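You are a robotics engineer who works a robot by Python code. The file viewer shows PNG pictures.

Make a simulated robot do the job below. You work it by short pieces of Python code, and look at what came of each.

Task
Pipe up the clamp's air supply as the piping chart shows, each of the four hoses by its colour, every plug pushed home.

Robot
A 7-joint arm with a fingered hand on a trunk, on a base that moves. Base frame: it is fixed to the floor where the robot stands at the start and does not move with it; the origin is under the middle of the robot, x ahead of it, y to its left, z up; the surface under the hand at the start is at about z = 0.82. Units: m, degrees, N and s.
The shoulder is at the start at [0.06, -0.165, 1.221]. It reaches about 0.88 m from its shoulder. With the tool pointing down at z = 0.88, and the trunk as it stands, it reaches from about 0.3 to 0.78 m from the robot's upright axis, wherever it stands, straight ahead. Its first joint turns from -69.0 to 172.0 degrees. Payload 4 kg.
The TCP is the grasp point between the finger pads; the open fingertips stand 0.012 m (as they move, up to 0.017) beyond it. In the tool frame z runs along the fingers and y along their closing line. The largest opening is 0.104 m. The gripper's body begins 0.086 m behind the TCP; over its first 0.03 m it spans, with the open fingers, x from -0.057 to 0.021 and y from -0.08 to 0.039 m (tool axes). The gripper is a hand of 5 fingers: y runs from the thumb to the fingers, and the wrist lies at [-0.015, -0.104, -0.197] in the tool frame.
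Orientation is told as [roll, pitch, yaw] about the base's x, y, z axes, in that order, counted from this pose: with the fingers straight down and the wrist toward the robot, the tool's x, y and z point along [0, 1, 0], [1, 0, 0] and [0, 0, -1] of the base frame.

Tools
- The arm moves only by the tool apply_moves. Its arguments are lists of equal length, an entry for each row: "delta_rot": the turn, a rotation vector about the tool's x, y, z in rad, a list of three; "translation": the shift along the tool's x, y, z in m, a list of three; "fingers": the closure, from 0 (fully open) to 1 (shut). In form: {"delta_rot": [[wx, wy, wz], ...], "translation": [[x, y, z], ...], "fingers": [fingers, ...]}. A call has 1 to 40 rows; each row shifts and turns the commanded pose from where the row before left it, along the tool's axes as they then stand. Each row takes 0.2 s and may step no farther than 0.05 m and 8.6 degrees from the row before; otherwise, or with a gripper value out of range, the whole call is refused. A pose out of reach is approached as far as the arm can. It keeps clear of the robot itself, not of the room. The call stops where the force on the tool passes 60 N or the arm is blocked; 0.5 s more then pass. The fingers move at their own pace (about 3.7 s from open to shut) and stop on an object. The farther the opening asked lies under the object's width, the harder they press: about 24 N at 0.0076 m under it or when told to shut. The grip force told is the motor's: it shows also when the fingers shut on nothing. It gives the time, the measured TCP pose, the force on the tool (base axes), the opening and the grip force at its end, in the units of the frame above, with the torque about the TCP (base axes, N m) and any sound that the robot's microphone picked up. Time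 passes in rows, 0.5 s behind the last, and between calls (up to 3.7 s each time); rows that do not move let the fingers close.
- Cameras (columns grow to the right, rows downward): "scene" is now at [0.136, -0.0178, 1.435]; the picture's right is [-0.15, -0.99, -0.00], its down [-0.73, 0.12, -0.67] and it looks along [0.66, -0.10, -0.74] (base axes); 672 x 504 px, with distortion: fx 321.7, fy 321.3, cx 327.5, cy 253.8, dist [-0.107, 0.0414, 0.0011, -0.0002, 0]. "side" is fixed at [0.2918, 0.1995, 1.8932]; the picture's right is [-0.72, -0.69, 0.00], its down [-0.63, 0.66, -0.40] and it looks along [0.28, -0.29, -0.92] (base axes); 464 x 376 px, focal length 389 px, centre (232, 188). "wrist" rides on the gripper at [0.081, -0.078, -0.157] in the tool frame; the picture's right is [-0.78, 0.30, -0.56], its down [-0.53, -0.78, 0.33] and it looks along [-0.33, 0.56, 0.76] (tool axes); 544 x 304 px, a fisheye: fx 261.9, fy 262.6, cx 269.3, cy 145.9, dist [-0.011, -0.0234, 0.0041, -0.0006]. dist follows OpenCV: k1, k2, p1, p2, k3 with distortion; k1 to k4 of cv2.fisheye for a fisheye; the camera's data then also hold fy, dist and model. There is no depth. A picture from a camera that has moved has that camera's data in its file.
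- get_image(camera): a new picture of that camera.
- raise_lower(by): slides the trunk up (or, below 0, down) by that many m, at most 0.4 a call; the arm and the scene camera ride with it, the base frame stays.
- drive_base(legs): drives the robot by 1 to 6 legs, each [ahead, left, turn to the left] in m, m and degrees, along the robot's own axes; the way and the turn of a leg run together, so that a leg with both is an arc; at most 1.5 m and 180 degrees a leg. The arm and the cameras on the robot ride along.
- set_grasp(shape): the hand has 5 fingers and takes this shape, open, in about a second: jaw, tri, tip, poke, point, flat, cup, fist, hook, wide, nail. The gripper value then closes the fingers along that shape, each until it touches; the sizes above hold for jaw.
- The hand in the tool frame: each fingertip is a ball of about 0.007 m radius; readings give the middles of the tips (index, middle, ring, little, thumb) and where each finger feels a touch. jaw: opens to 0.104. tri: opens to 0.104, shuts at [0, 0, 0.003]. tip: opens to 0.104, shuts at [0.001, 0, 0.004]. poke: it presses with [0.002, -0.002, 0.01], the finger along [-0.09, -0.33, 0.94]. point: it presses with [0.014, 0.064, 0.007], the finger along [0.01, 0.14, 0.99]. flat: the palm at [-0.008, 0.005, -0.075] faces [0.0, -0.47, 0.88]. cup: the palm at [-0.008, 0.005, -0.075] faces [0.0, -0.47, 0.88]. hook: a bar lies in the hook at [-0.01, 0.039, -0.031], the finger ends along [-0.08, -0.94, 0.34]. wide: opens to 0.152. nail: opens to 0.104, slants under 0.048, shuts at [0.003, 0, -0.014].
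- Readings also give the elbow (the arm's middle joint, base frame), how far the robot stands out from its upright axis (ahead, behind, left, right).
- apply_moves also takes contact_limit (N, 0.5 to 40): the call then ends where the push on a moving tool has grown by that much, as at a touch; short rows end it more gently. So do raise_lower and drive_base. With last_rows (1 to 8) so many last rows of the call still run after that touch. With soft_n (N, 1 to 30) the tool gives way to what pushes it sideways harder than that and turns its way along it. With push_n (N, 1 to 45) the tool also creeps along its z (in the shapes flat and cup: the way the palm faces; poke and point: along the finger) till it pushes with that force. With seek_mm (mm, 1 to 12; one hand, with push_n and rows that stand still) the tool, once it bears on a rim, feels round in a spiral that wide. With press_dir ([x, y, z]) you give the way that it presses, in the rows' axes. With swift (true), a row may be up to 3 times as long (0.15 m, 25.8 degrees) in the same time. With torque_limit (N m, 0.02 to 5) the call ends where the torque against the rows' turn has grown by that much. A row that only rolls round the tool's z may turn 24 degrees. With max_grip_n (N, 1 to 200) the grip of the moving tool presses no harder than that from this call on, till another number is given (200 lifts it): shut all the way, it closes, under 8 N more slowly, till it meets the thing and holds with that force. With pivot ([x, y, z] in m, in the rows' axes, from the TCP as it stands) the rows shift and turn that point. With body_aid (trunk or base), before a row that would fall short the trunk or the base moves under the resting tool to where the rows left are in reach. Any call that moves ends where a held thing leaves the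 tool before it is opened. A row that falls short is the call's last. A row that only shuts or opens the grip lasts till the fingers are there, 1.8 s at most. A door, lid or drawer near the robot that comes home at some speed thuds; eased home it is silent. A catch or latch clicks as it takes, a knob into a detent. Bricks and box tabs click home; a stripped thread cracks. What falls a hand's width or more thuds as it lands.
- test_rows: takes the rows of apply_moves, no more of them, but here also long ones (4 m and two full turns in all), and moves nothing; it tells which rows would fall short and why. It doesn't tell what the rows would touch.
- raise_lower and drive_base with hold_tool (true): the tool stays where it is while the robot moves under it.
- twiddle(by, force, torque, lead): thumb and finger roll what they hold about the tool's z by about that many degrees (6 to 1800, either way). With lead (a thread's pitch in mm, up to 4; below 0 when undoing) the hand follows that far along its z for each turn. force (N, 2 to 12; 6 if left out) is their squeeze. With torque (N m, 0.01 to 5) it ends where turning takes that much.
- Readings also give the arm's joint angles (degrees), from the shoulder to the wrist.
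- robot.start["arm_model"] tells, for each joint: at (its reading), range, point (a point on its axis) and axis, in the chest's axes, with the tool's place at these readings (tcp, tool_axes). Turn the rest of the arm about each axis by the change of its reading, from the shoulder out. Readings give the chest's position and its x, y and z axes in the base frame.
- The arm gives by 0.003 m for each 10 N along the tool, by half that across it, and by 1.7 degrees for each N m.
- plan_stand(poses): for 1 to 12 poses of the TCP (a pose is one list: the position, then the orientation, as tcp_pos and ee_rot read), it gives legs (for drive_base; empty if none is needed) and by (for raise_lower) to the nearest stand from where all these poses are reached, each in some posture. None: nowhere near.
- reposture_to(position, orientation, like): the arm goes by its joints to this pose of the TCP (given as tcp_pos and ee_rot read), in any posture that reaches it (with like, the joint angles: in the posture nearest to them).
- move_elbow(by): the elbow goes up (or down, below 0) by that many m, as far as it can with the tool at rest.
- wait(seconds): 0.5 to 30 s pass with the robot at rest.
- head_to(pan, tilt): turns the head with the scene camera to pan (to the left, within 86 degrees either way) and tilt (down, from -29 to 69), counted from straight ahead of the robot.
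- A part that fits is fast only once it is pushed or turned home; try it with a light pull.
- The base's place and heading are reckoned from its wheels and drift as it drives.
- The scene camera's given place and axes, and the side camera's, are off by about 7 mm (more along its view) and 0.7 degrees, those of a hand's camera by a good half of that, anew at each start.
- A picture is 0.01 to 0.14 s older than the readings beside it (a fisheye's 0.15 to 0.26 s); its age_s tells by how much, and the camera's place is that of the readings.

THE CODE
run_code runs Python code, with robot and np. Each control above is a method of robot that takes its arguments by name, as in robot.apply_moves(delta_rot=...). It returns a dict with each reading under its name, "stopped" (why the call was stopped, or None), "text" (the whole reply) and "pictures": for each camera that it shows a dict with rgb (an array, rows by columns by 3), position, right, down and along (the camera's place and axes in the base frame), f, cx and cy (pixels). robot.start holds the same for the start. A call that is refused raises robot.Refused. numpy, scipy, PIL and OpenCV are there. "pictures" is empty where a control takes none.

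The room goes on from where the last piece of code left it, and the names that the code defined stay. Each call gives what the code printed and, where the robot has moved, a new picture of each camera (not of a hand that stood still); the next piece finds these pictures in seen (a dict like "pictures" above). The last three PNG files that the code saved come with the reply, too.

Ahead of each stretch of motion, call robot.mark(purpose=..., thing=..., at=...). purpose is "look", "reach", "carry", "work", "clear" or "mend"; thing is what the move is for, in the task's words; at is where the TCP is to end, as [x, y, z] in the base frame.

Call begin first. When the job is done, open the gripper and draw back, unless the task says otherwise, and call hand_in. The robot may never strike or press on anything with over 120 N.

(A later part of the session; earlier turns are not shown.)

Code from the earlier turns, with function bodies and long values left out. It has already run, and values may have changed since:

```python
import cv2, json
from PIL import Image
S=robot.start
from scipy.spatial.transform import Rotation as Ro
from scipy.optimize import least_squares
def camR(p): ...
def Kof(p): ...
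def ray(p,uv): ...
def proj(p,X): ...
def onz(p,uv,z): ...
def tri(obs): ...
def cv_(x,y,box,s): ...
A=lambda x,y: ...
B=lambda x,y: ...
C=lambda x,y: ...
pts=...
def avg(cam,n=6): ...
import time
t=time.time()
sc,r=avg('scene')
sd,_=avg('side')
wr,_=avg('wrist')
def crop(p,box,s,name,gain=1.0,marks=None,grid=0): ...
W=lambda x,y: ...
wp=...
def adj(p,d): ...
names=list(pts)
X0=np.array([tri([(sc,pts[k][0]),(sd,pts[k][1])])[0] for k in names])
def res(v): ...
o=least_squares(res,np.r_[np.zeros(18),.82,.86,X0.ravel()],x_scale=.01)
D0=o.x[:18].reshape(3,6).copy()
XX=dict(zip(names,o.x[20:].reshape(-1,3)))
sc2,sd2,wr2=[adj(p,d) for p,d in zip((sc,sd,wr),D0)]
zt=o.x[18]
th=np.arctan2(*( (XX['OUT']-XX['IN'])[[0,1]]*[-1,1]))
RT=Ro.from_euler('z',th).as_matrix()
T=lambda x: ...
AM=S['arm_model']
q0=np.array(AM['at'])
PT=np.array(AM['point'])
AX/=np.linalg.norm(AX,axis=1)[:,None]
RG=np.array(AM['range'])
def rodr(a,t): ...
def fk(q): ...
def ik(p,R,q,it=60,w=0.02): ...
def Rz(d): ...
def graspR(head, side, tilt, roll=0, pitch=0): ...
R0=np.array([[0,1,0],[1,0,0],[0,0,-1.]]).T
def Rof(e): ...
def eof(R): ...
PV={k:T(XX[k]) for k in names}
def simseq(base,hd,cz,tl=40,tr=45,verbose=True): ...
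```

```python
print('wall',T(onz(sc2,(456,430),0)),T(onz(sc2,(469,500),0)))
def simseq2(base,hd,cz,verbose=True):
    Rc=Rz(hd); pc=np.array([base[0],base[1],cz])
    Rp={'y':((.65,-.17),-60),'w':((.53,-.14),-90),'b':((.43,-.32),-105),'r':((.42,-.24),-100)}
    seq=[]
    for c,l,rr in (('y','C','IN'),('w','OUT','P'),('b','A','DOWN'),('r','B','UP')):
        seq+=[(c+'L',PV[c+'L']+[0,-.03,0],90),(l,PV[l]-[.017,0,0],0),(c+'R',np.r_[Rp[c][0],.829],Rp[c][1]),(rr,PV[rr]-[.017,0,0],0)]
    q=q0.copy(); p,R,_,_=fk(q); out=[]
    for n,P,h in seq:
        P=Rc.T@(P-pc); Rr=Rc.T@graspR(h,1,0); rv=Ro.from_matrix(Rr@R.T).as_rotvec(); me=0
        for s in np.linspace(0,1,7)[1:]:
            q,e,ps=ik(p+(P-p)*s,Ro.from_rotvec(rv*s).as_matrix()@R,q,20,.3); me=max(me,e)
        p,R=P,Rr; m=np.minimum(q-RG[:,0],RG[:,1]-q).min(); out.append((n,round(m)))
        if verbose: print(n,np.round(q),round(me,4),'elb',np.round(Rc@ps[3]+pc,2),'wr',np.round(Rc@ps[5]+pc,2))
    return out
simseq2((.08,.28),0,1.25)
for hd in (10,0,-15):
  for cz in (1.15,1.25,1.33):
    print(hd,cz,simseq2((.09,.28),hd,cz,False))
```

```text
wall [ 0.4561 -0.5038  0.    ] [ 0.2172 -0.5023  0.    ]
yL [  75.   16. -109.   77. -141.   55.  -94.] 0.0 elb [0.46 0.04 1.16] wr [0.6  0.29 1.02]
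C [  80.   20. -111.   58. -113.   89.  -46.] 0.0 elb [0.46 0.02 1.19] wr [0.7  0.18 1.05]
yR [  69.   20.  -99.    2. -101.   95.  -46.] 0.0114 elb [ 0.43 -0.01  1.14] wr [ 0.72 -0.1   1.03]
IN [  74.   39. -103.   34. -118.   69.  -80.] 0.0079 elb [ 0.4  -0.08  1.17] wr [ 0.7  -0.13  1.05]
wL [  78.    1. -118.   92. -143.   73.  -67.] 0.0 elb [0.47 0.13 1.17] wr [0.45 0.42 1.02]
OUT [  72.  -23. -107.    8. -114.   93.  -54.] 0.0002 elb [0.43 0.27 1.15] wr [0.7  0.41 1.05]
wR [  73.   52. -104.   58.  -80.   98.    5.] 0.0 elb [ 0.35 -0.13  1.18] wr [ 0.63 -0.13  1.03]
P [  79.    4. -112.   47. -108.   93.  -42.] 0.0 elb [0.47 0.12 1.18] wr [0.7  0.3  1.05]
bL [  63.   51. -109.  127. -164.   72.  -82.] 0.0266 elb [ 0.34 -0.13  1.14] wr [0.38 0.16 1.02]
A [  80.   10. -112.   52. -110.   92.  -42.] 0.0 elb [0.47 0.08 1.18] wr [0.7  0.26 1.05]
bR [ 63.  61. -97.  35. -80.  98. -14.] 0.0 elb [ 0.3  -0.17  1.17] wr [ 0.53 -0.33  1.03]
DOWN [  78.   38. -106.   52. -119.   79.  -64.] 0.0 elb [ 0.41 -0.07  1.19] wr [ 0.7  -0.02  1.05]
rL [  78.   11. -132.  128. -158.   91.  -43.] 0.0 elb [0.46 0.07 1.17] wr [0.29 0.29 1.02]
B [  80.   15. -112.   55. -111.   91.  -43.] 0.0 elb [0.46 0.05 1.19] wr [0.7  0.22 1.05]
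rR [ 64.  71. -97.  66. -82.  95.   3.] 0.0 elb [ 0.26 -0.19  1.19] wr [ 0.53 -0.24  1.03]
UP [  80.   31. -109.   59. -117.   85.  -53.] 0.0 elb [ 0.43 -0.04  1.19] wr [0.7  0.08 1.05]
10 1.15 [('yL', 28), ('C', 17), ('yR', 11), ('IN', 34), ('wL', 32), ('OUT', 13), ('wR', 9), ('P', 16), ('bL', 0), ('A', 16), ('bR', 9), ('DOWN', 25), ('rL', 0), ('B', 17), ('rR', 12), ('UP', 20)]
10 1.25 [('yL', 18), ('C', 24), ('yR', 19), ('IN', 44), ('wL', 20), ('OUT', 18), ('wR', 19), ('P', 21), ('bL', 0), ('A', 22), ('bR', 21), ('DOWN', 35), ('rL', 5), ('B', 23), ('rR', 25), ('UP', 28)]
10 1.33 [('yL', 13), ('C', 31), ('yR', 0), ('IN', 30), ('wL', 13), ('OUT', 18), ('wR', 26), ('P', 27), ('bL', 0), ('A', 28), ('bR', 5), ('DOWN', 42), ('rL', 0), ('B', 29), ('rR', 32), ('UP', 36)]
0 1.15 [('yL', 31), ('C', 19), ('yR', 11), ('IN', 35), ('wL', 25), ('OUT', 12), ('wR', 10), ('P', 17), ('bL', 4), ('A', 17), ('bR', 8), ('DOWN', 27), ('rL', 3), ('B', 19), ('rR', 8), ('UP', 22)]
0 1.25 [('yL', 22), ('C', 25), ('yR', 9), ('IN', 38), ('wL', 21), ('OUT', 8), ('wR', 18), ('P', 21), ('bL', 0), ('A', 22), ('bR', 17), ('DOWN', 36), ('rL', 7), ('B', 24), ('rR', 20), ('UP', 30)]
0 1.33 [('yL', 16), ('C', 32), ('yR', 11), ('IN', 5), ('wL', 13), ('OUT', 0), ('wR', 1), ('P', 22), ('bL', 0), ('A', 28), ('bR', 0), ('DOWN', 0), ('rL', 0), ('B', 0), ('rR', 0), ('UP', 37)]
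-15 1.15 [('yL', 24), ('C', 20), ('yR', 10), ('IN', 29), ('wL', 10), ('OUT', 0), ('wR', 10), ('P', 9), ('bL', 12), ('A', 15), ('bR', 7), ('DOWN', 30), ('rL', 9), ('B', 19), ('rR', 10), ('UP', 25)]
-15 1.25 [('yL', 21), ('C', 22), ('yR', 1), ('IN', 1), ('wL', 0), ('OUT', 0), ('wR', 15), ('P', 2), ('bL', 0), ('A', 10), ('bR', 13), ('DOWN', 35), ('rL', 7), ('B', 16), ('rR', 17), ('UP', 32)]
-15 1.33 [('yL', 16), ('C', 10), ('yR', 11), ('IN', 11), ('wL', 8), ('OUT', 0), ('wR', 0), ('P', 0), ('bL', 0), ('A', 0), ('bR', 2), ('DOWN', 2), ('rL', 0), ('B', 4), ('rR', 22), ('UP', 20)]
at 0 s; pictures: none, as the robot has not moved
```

```python
Bf=lambda x:RT@np.array(x,float)
robot.mark(purpose='reach',thing='yellow hose, left plug',at=[0.607,-0.028,1.18])
r=robot.drive_base(legs=[[0.162,0.243,0]]); print(r['text'])
r=robot.set_grasp(shape='tri'); print(r['text'])
```

```text
clock: 2.5
tcp_pos: [0.6159, -0.0237, 1.1823]
ee_rot: [0.1, 0.1, 0.2]
contact_force: [-0.1, -0.1, -1.4]
wrist_torque: [-0.06, 0.01, -0.01]
grip_width: 0.1037
gripper_force: 0.0
shape: jaw
fingertips: [[0.0059, 0.058, 0.0033], [-0.011, 0.0588, 0.0046], [-0.0278, 0.0593, 0.0005], [-0.0426, 0.0568, -0.019], [0.0, -0.0589, 0.0028]]
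joint angles: [62.6, 68.3, -23.6, 124.6, -104.4, 103.8, -138.1]
elbow: [0.3557, -0.2271, 1.1764]
trunk travel left (down, up): [-0.716, 0.194]
robot x, y, heading: [0.1668, 0.2443, 0.4]
stands out: [0.522, 0.24, 0.24, 0.561]
chest position: [0.1711, 0.2427, 1.2212]
chest axes: [[1.0, 0.0033, -0.002], [-0.0033, 1.0, 0.0031], [0.002, -0.0031, 1.0]]
head pan, tilt: [-8.8, 47.8]
clock: 3.4
tcp_pos: [0.6154, -0.0242, 1.1822]
ee_rot: [0.1, 0.1, 0.1]
contact_force: [-0.4, -0.5, 0.6]
wrist_torque: [-0.04, -0.01, 0.0]
grip_width: 0.102
gripper_force: 0.0
shape: tri
fingertips: [[0.0092, 0.0584, 0.0025], [-0.0097, 0.0593, 0.0043], [-0.0255, -0.0068, -0.0501], [-0.0374, -0.0096, -0.0554], [0.0, -0.0589, 0.0028]]
joint angles: [62.5, 68.4, -23.6, 124.6, -104.4, 103.8, -138.1]
elbow: [0.3552, -0.2303, 1.1771]
trunk travel left (down, up): [-0.716, 0.194]
robot x, y, heading: [0.1671, 0.2447, 0.4]
stands out: [0.522, 0.24, 0.24, 0.561]
chest position: [0.1709, 0.2426, 1.2212]
chest axes: [[1.0, 0.003, -0.0017], [-0.003, 1.0, 0.0035], [0.0017, -0.0035, 1.0]]
head pan, tilt: [-8.8, 47.8]
at 3 s; pictures: scene, wrist, side
```

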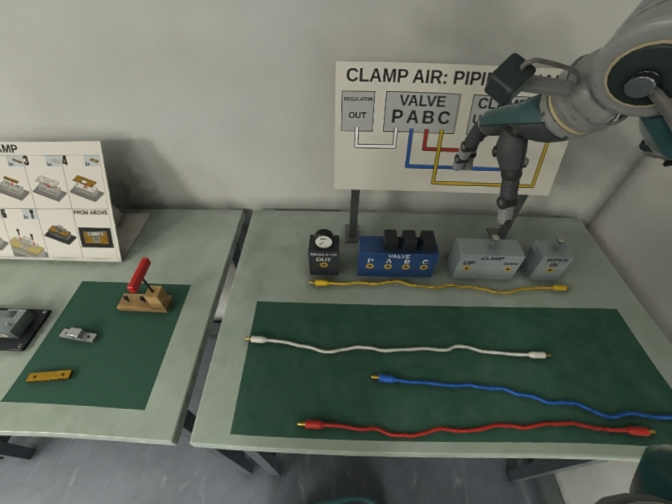

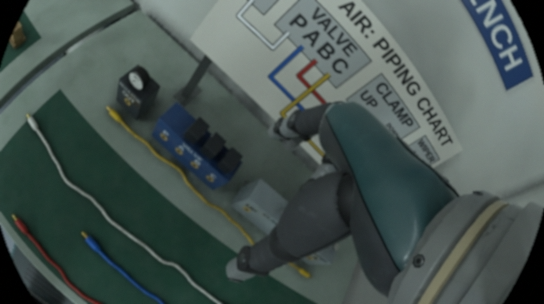

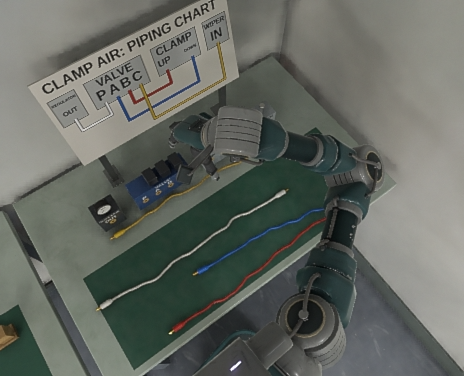

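```python
ST=r
sc1,_=avg('scene'); wr1,_=avg('wrist')
sa=adj(sc1,D0[0]); wa=adj(wr1,D0[2])
PN=['OUT','P','A','B','C','UP','DOWN','IN']
allX=np.array([XX[k] for k in names])
crop(sa,(300,220,445,305),10,'a.png',1.5,proj(sa,allX),10);
crop(sa,(440,220,585,305),10,'b.png',1.5,proj(sa,allX),10);
crop(wa,(95,55,255,205),8,'c.png',1.8,proj(wa,allX),10);
```

```text
at 3 s; pictures: a.png, b.png, c.png
```

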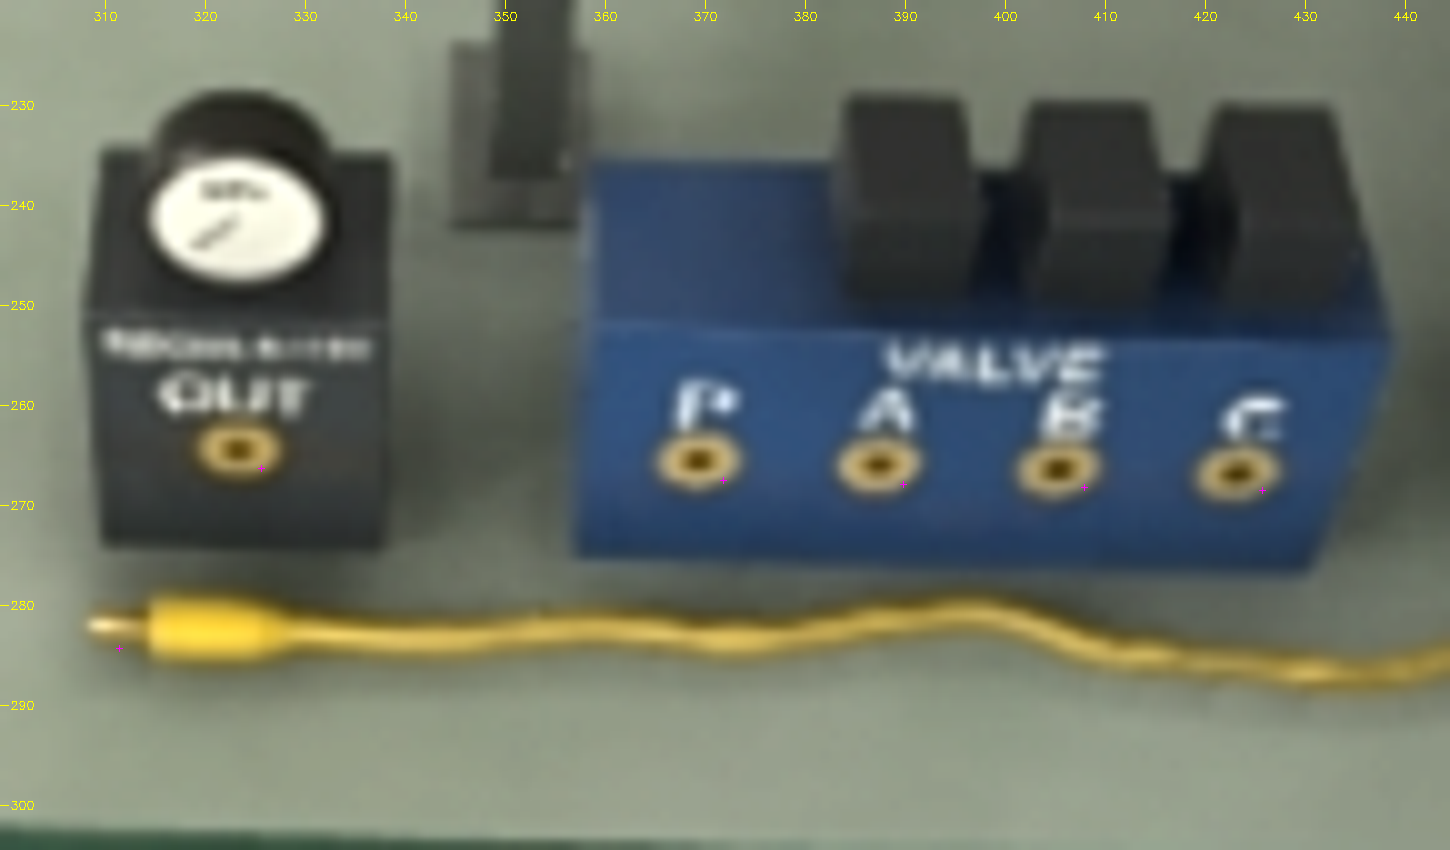

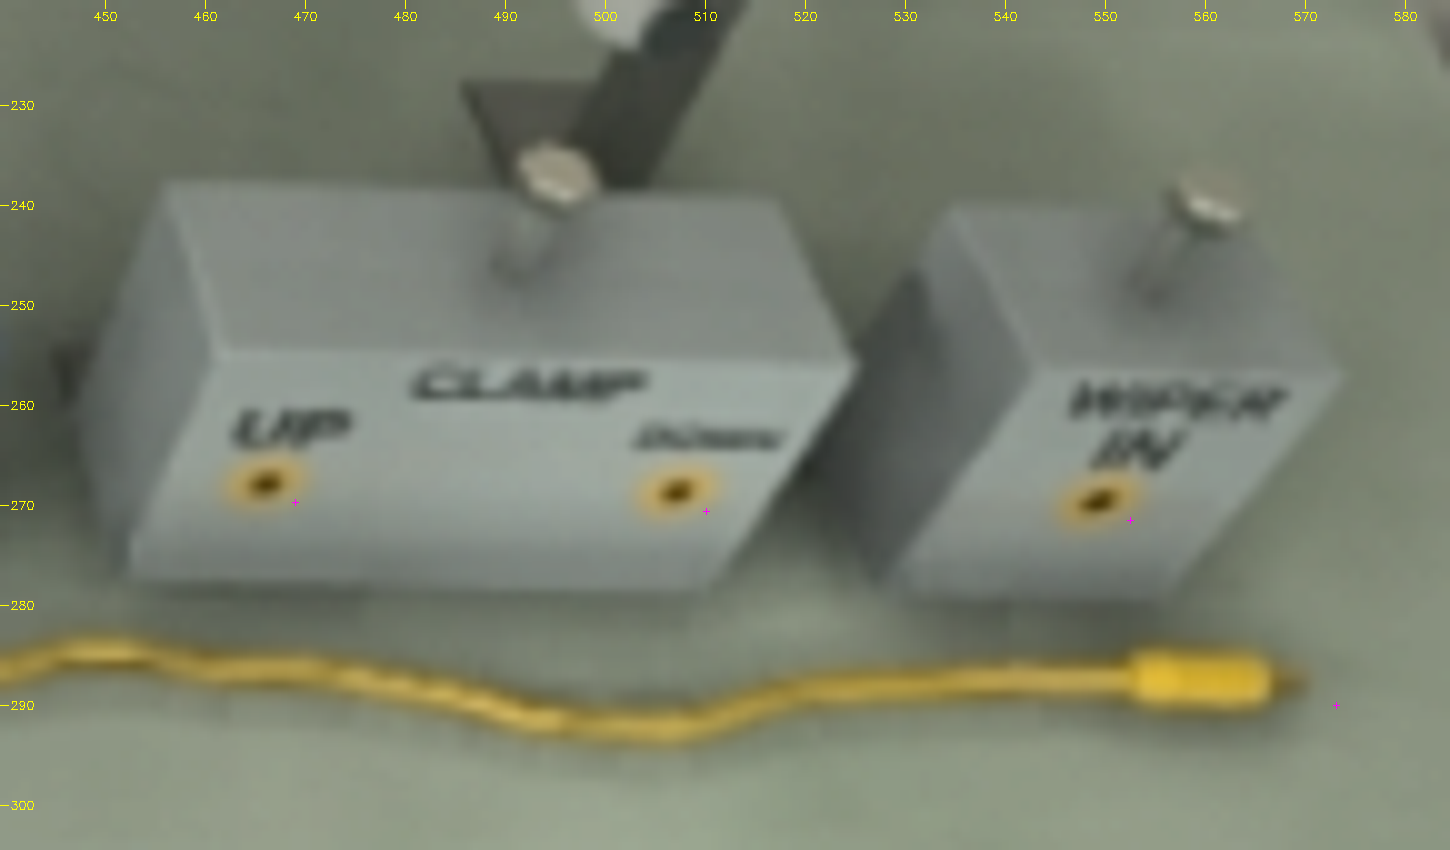

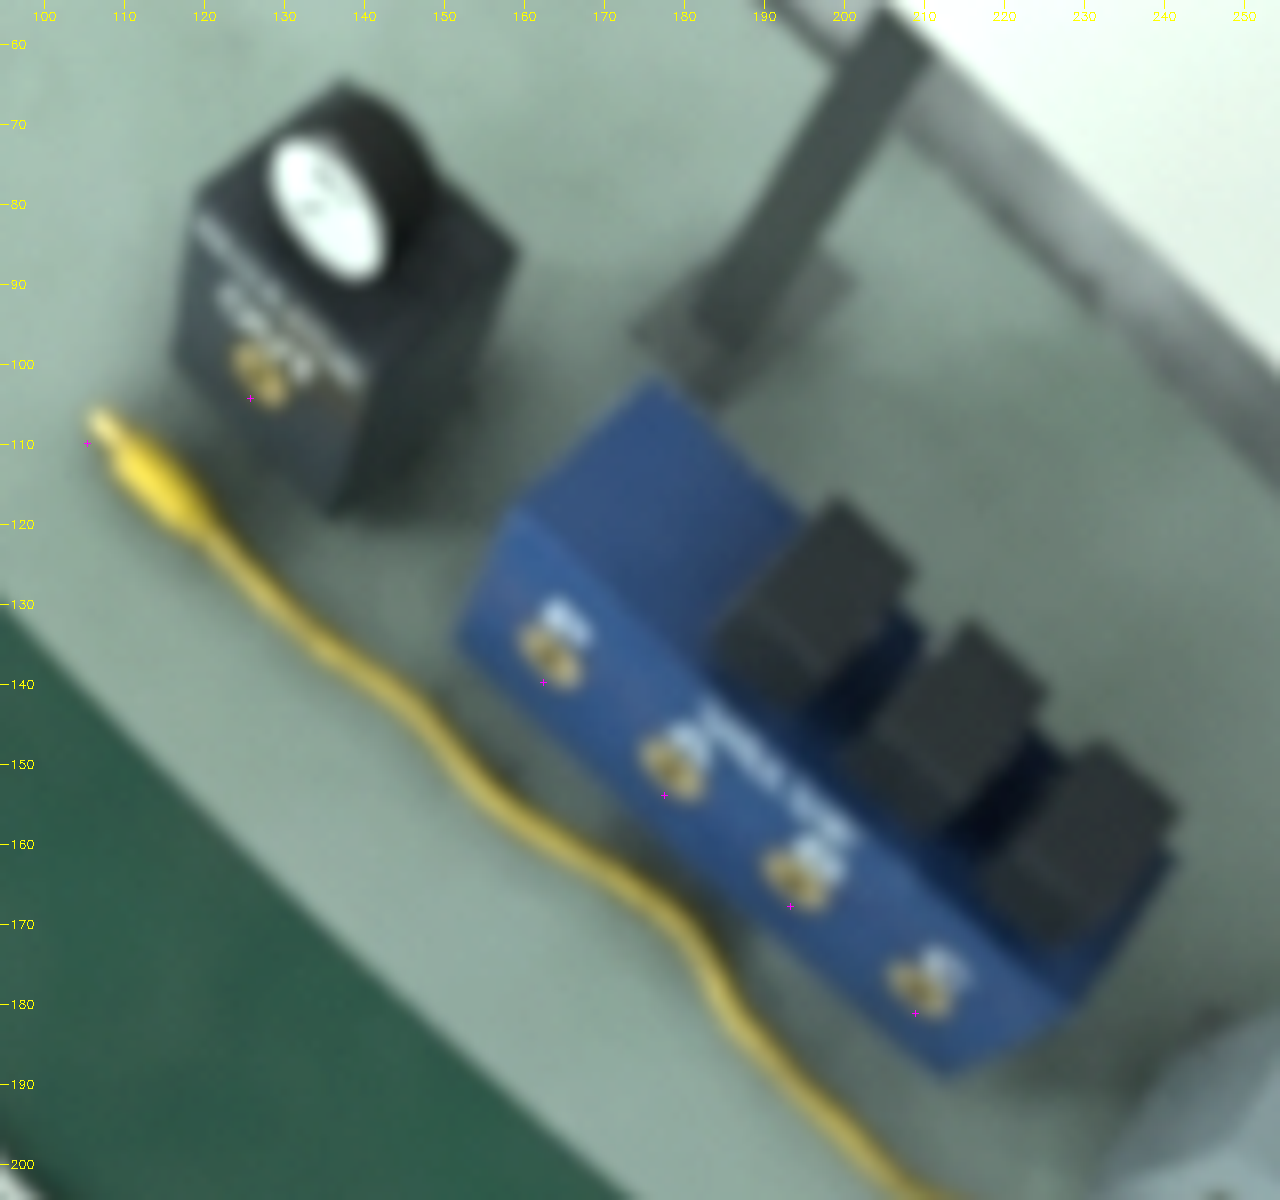

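```python
from scipy.interpolate import CubicSpline, PchipInterpolator
from scipy.spatial.transform import RotationSpline
def cur(r=None):
    r=r or ST
    return T(r['tcp_pos']),RT.T@Rof(r['ee_rot'])
FC=0.0
def rows_from(poses,start):
    p,R=start; tr=[];dr=[]
    for P,Q in poses:
        tr.append((R.T@(P-p)).tolist()); dr.append(Ro.from_matrix(R.T@Q).as_rotvec().tolist()); p,R=P,Q
    return dr,tr
def plan(wps,v=.04,w=7.5,start=None,ramp=3):
    # wps: list of (pos, R, closure) in the table frame; a smooth eased path through them
    p,R=start or cur()
    P=np.array([p]+[np.array(x[0],float) for x in wps]); Rs=[R]+[x[1] for x in wps]; F=[FC]+[x[2] for x in wps]
    rv=[Ro.from_matrix(Rs[i].T@Rs[i+1]).as_rotvec() for i in range(len(wps))]
    d=[max(np.linalg.norm(P[i+1]-P[i])/v,np.degrees(np.linalg.norm(rv[i]))/w,1e-3) for i in range(len(wps))]
    s=np.r_[0,np.cumsum(np.sqrt(d))]; sp=PchipInterpolator(s,P)
    def Rat(t):
        i=min(np.searchsorted(s,t,side='right')-1,len(wps)-1); return Rs[i]@Ro.from_rotvec(rv[i]*(t-s[i])/(s[i+1]-s[i])).as_matrix()
    ts=np.linspace(0,s[-1],400); PP=sp(ts)
    ang=np.interp(ts,s,np.r_[0,np.cumsum([np.degrees(np.linalg.norm(x)) for x in rv])])
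    L=np.r_[0,np.cumsum(np.maximum(np.linalg.norm(np.diff(PP,axis=0),axis=1)/v,np.diff(ang)/w)+1e-9)]
    n=1
    while True:
        k=np.arange(1,n+1); wt=np.minimum(1,np.minimum(k,n+1-k)/(ramp+.0))
        if wt.sum()>=L[-1]: break
        n+=1
    tt=np.interp(np.cumsum(wt)/wt.sum()*L[-1],L,ts)
    poses=[(sp(t),Rat(t)) for t in tt]; dr,tr=rows_from(poses,(p,R))
    return dict(delta_rot=dr,translation=tr,fingers=[float(np.interp(t,s,F)) for t in tt]),poses
def brief(r):
    p,R=cur(r); a=R[:,0]
    print('stopped:',r['stopped'],'| T',p,'head %.1f pitch %.1f roll %.1f'%(np.degrees(np.arctan2(a[1],a[0])),np.degrees(np.arcsin(a[2])),-np.degrees(np.arcsin(R[2,1]))),'F',T(r['contact_force']).round(1))
    skip=('tcp_pos','ee_rot','shape','trunk travel','robot x','stands out','chest axes','head pan','contact_force')
    print('  '+' | '.join(l for l in r['text'].split('\n') if not l.startswith(skip)))
def run(rows,**kw):
    global ST,FC
    n=len(rows['fingers'])
    for i in range(0,n,40):
        r=robot.apply_moves(**{k:v[i:i+40] for k,v in rows.items()},**kw); ST=r; FC=rows['fingers'][min(i+40,n)-1]
        if r['stopped']: break
    brief(r); return r
def mark(purpose,thing,p): robot.mark(purpose=purpose,thing=thing,at=[float(x) for x in Bf(p)])
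tgt=[.675,.322,.90]
rows,poses=plan([([.615,.25,1.03],graspR(90,1,0,-10),.6),(tgt,graspR(89,1,0,-15),.76)],v=.035)
print(len(poses)); t=robot.test_rows(**rows); print(t['text'])
```

```text
14
every row is in reach
fingertips at the last pose, as now bent (base frame): [[0.778, 0.194, 0.913], [0.776, 0.176, 0.912], [0.697, 0.176, 0.947], [0.691, 0.165, 0.952], [0.666, 0.208, 0.883]]
at 3 s; pictures: scene, wrist, side
```

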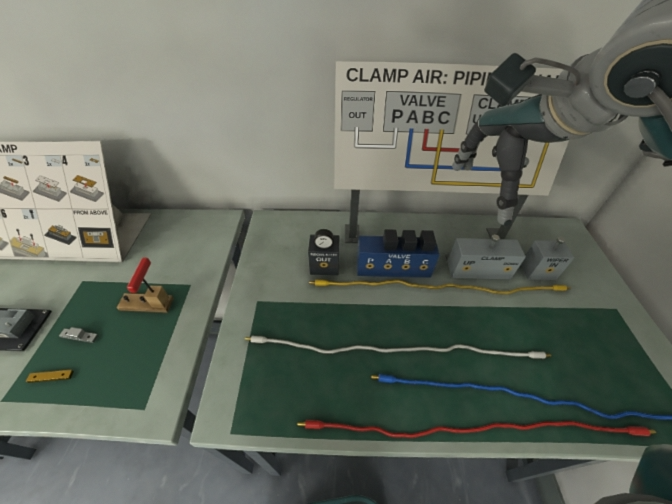

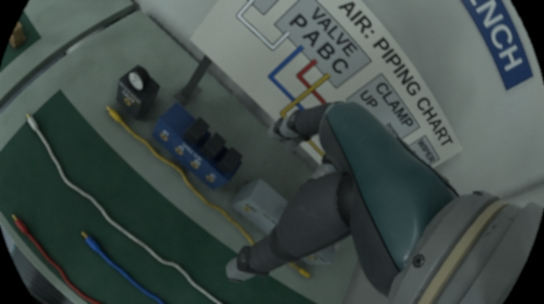

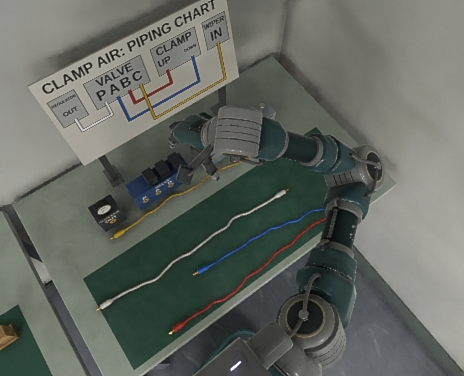

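```python
tgt=[.672,.322,.895]
rows,poses=plan([([.615,.25,1.03],graspR(90,1,0,-10),.76),(tgt,graspR(89,1,0,-15),.76)],v=.032)
rows['fingers']=[.76]*len(poses)
mark('reach','yellow hose, left plug',tgt)
run(rows)
sc_2,_=avg('scene'); wr_2,_=avg('wrist'); sd_2,_=avg('side',3); ST2=ST
def tips(r): return np.array(r['tcp_pos'])+np.array(r['fingertips'])@Rof(r['ee_rot']).T
sa=adj(sc_2,D0[0]); wa=adj(wr_2,D0[2])
crop(wa,(130,0,450,304),4,'a.png',1.8,proj(wa,tips(ST)),20);
crop(sa,(270,200,420,350),7,'b.png',1.8,proj(sa,tips(ST)),10);
crop(sd_2,(60,170,200,310),7,'c.png',1.8,None,10);
```

```text
stopped: None | T [0.6713 0.3211 0.8963] head 88.8 pitch -0.1 roll -14.9 F [ 0.1  0.2 -0.5]
  clock: 7.4 | wrist_torque: [0.02, 0.01, -0.02] | grip_width: 0.0234 | gripper_force: 0.1 | fingertips: [[0.0093, 0.0182, 0.0045], [-0.0086, 0.0184, 0.0039], [-0.0248, -0.007, -0.0547], [-0.0363, -0.0081, -0.0611], [0.0005, -0.0199, 0.0024]] | joint angles: [71.9, 34.9, -98.7, 113.9, -163.7, 86.6, -79.1] | elbow: [0.5067, -0.0936, 1.1268] | joints allow a turn about the tool's z of: [310.0, -80.0] | chest position: [0.172, 0.2457, 1.2214]
at 7 s; pictures: scene, wrist, side, a.png, b.png, c.png
```

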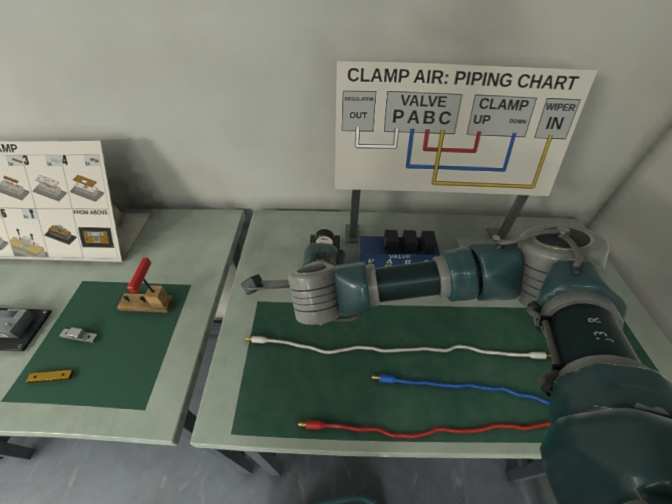

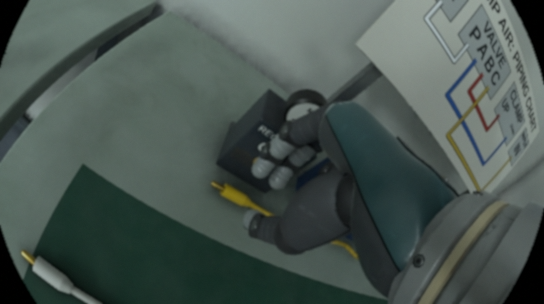

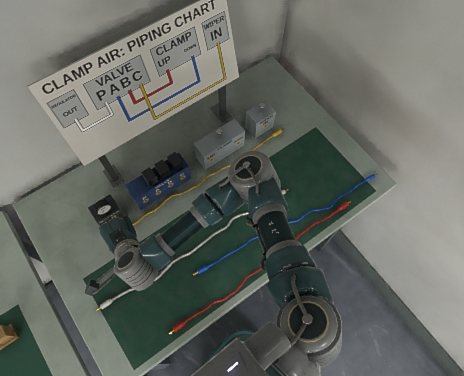

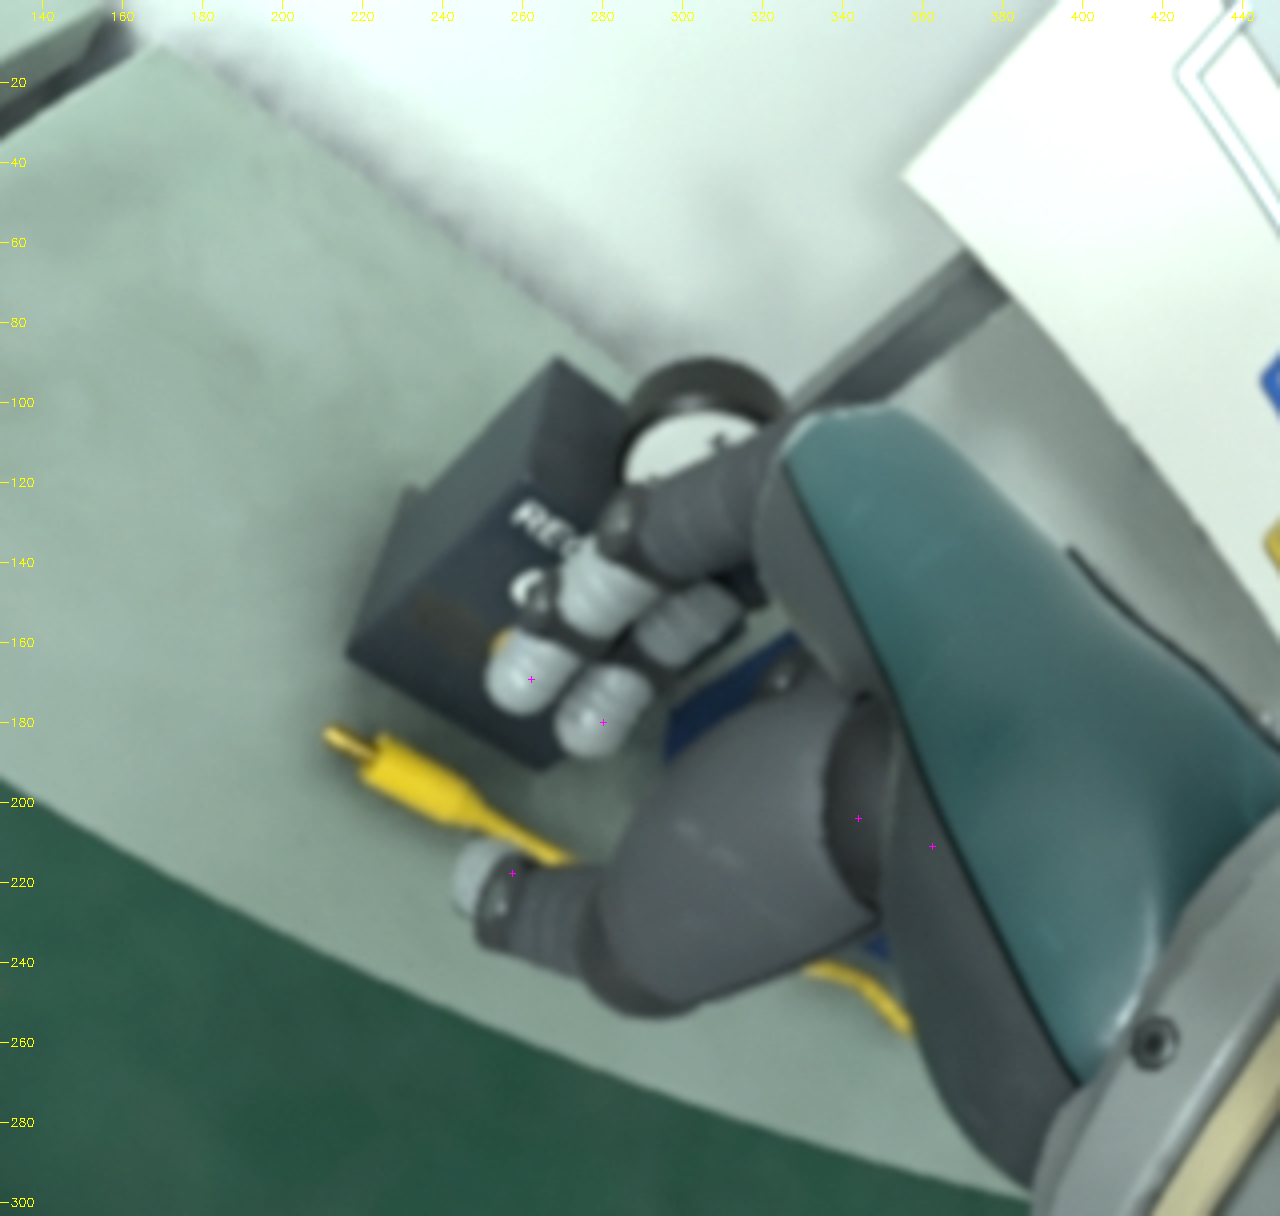

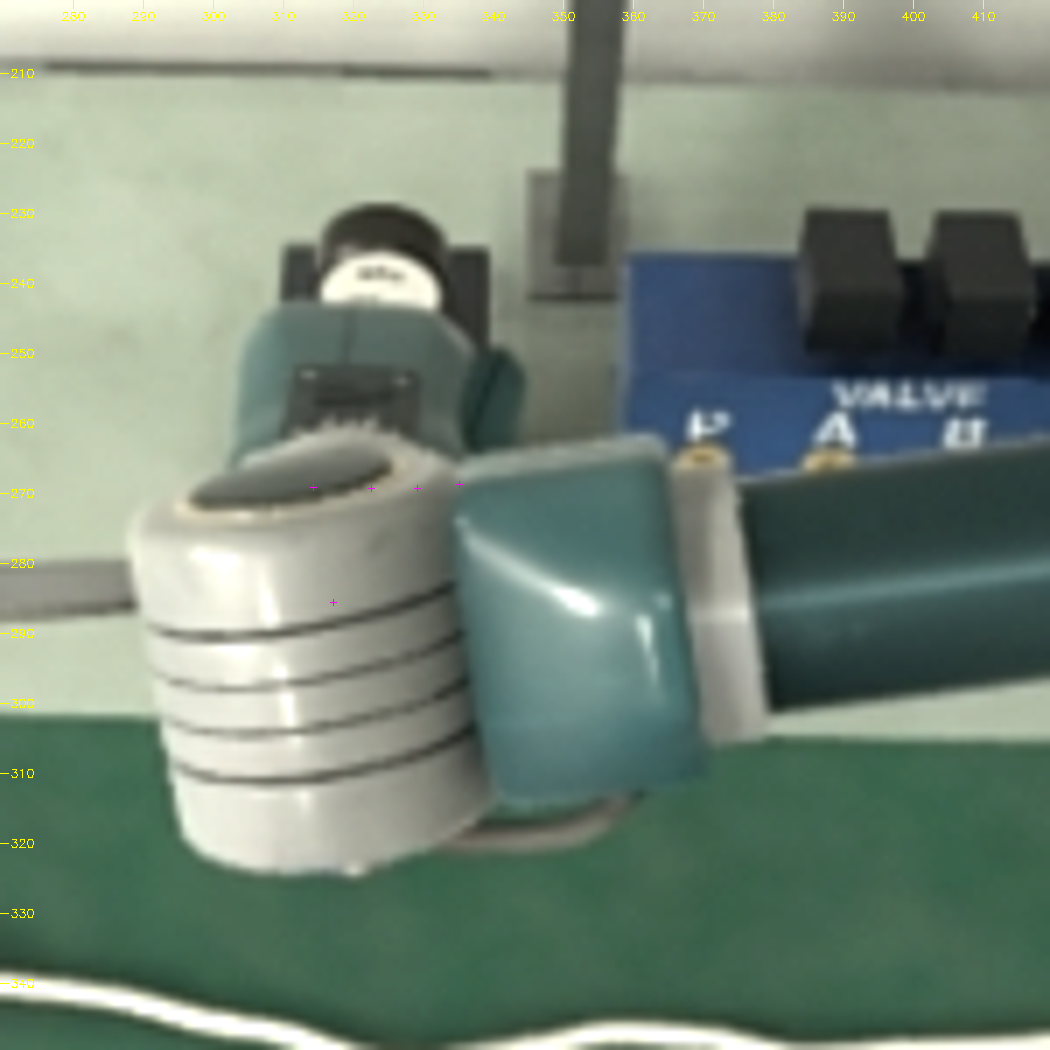

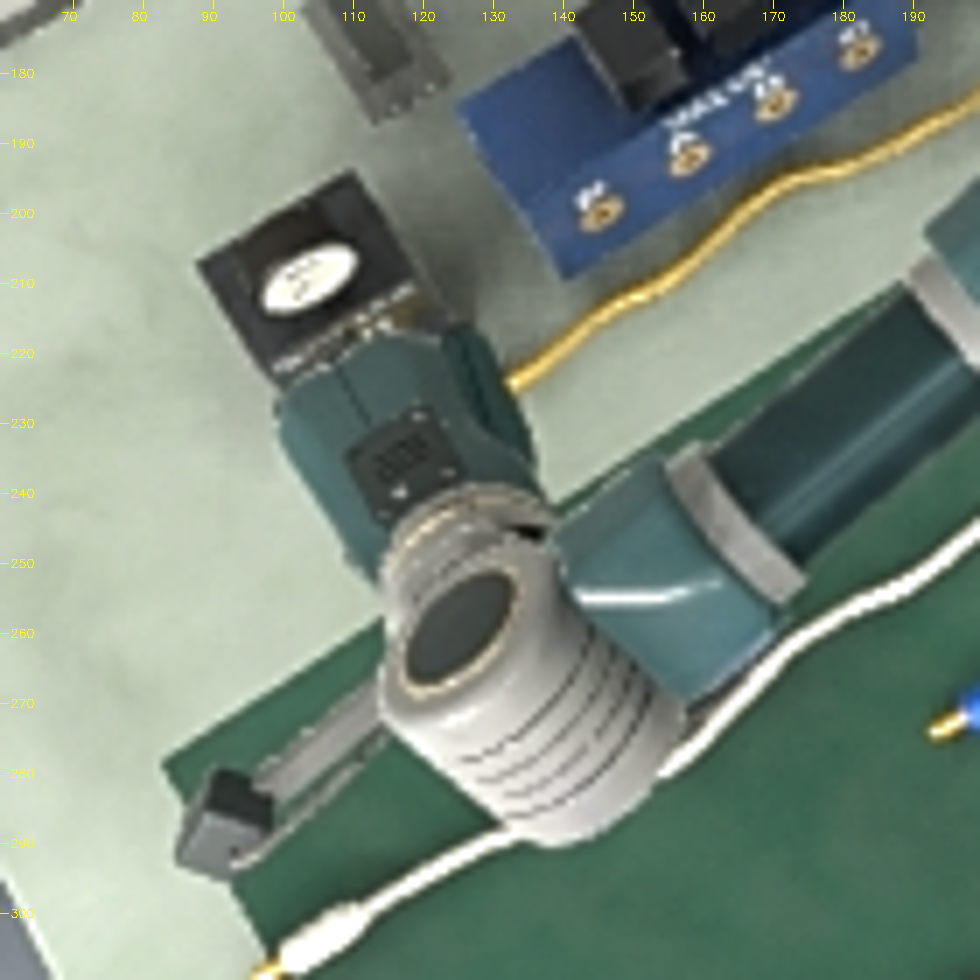

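```python
print(sc1['position'],sc_2['position'],sc1['along'],sc_2['along'])
def camtool(p,r):
    R=Rof(r['ee_rot']); return R.T@(p['position']-np.array(r['tcp_pos'])),R.T@camR(p)
print(camtool(wr_2,ST2),camtool(wr,S))
def montage(items,name,h=10,s=12,gain=1.7,cols=5):
    tiles=[]
    for lab,p,uv in items:
        c=np.round(uv).astype(int); box=(c[0]-h,c[1]-h,c[0]+h+1,c[1]+h+1)
        im=crop(p,box,s,None,gain,[uv],5); cv2.putText(im,'%s %.1f %.1f'%(lab,uv[0],uv[1]),(30,im.shape[0]-6),0,.45,(0,255,255),1); im[-1]=0; im[:,-1]=0; tiles.append(im)
    while len(tiles)%cols: tiles.append(np.zeros_like(tiles[0]))
    Image.fromarray(np.vstack([np.hstack(tiles[i:i+cols]) for i in range(0,len(tiles),cols)])).save(name)
OB={}
OB['w2']=dict(m1=(83,165),wL=(22,252),yL=(210.7,182.7),rFLB=(215.7,163.3),rFRB=(264.5,192.3),rBLT=(268.5,88.3),rFLT=(262,120),cBL=(354.5,43.3))
OB['w1']=dict(m1=(61,90),wL=(27,115),yL=(106,106),rFLB=(115.8,99.5),rFRB=(136,119.5),rBRT=(159.7,86),rFLT=(119,78.5),OUT=(126.8,101.2),P=(163.1,136.3),A=(178.4,150.5),B=(193.8,164.2),C=(209.5,177.8),bL=(83,233),rL=(13,215),cBL=(190,38))
OB['s1']=dict(m1=(257,301),m4=(231,433),m2=(616,309),wL=(245,339),yL=(308.3,282),rFLB=(309.5,274.2),rFRB=(337.8,274.4),rBRT=(339,234.8),rBLT=(309.6,234.4),OUT=(323.3,264.5),P=(369.3,265.5),A=(387.3,265.9),B=(405.3,266.4),C=(423.2,266.8),UP=(466.1,267.8),DOWN=(507.2,268.7),IN=(549.3,269.6),yR=(570.2,287.9),bL=(372,377),rL=(297,424),wR=(551,355),rR=(657,432),cBL=(334,189))
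VP={'w2':wr_2,'w1':wr1,'s1':sc1}
montage([(v+k,VP[v],np.array(uv,float)) for v in ('w2','w1') for k,uv in OB[v].items()],'a.png')
montage([(v+k,VP[v],np.array(uv,float)) for v in ('s1',) for k,uv in OB[v].items()],'b.png')
```

```text
[0.3047 0.2309 1.435 ] [0.3059 0.2329 1.4352] [ 0.6634 -0.0979 -0.7418] [ 0.6627 -0.099  -0.7423]
(array([ 0.0824, -0.0786, -0.1562]), array([[-0.7765, -0.5347, -0.3334],
       [ 0.2964, -0.7767,  0.5558],
       [-0.5561,  0.3327,  0.7617]])) (array([ 0.0814, -0.078 , -0.1549]), array([[-0.7779, -0.5342, -0.331 ],
       [ 0.2973, -0.7768,  0.5552],
       [-0.5536,  0.3335,  0.763 ]]))
at 7 s; pictures: a.png, b.png
```

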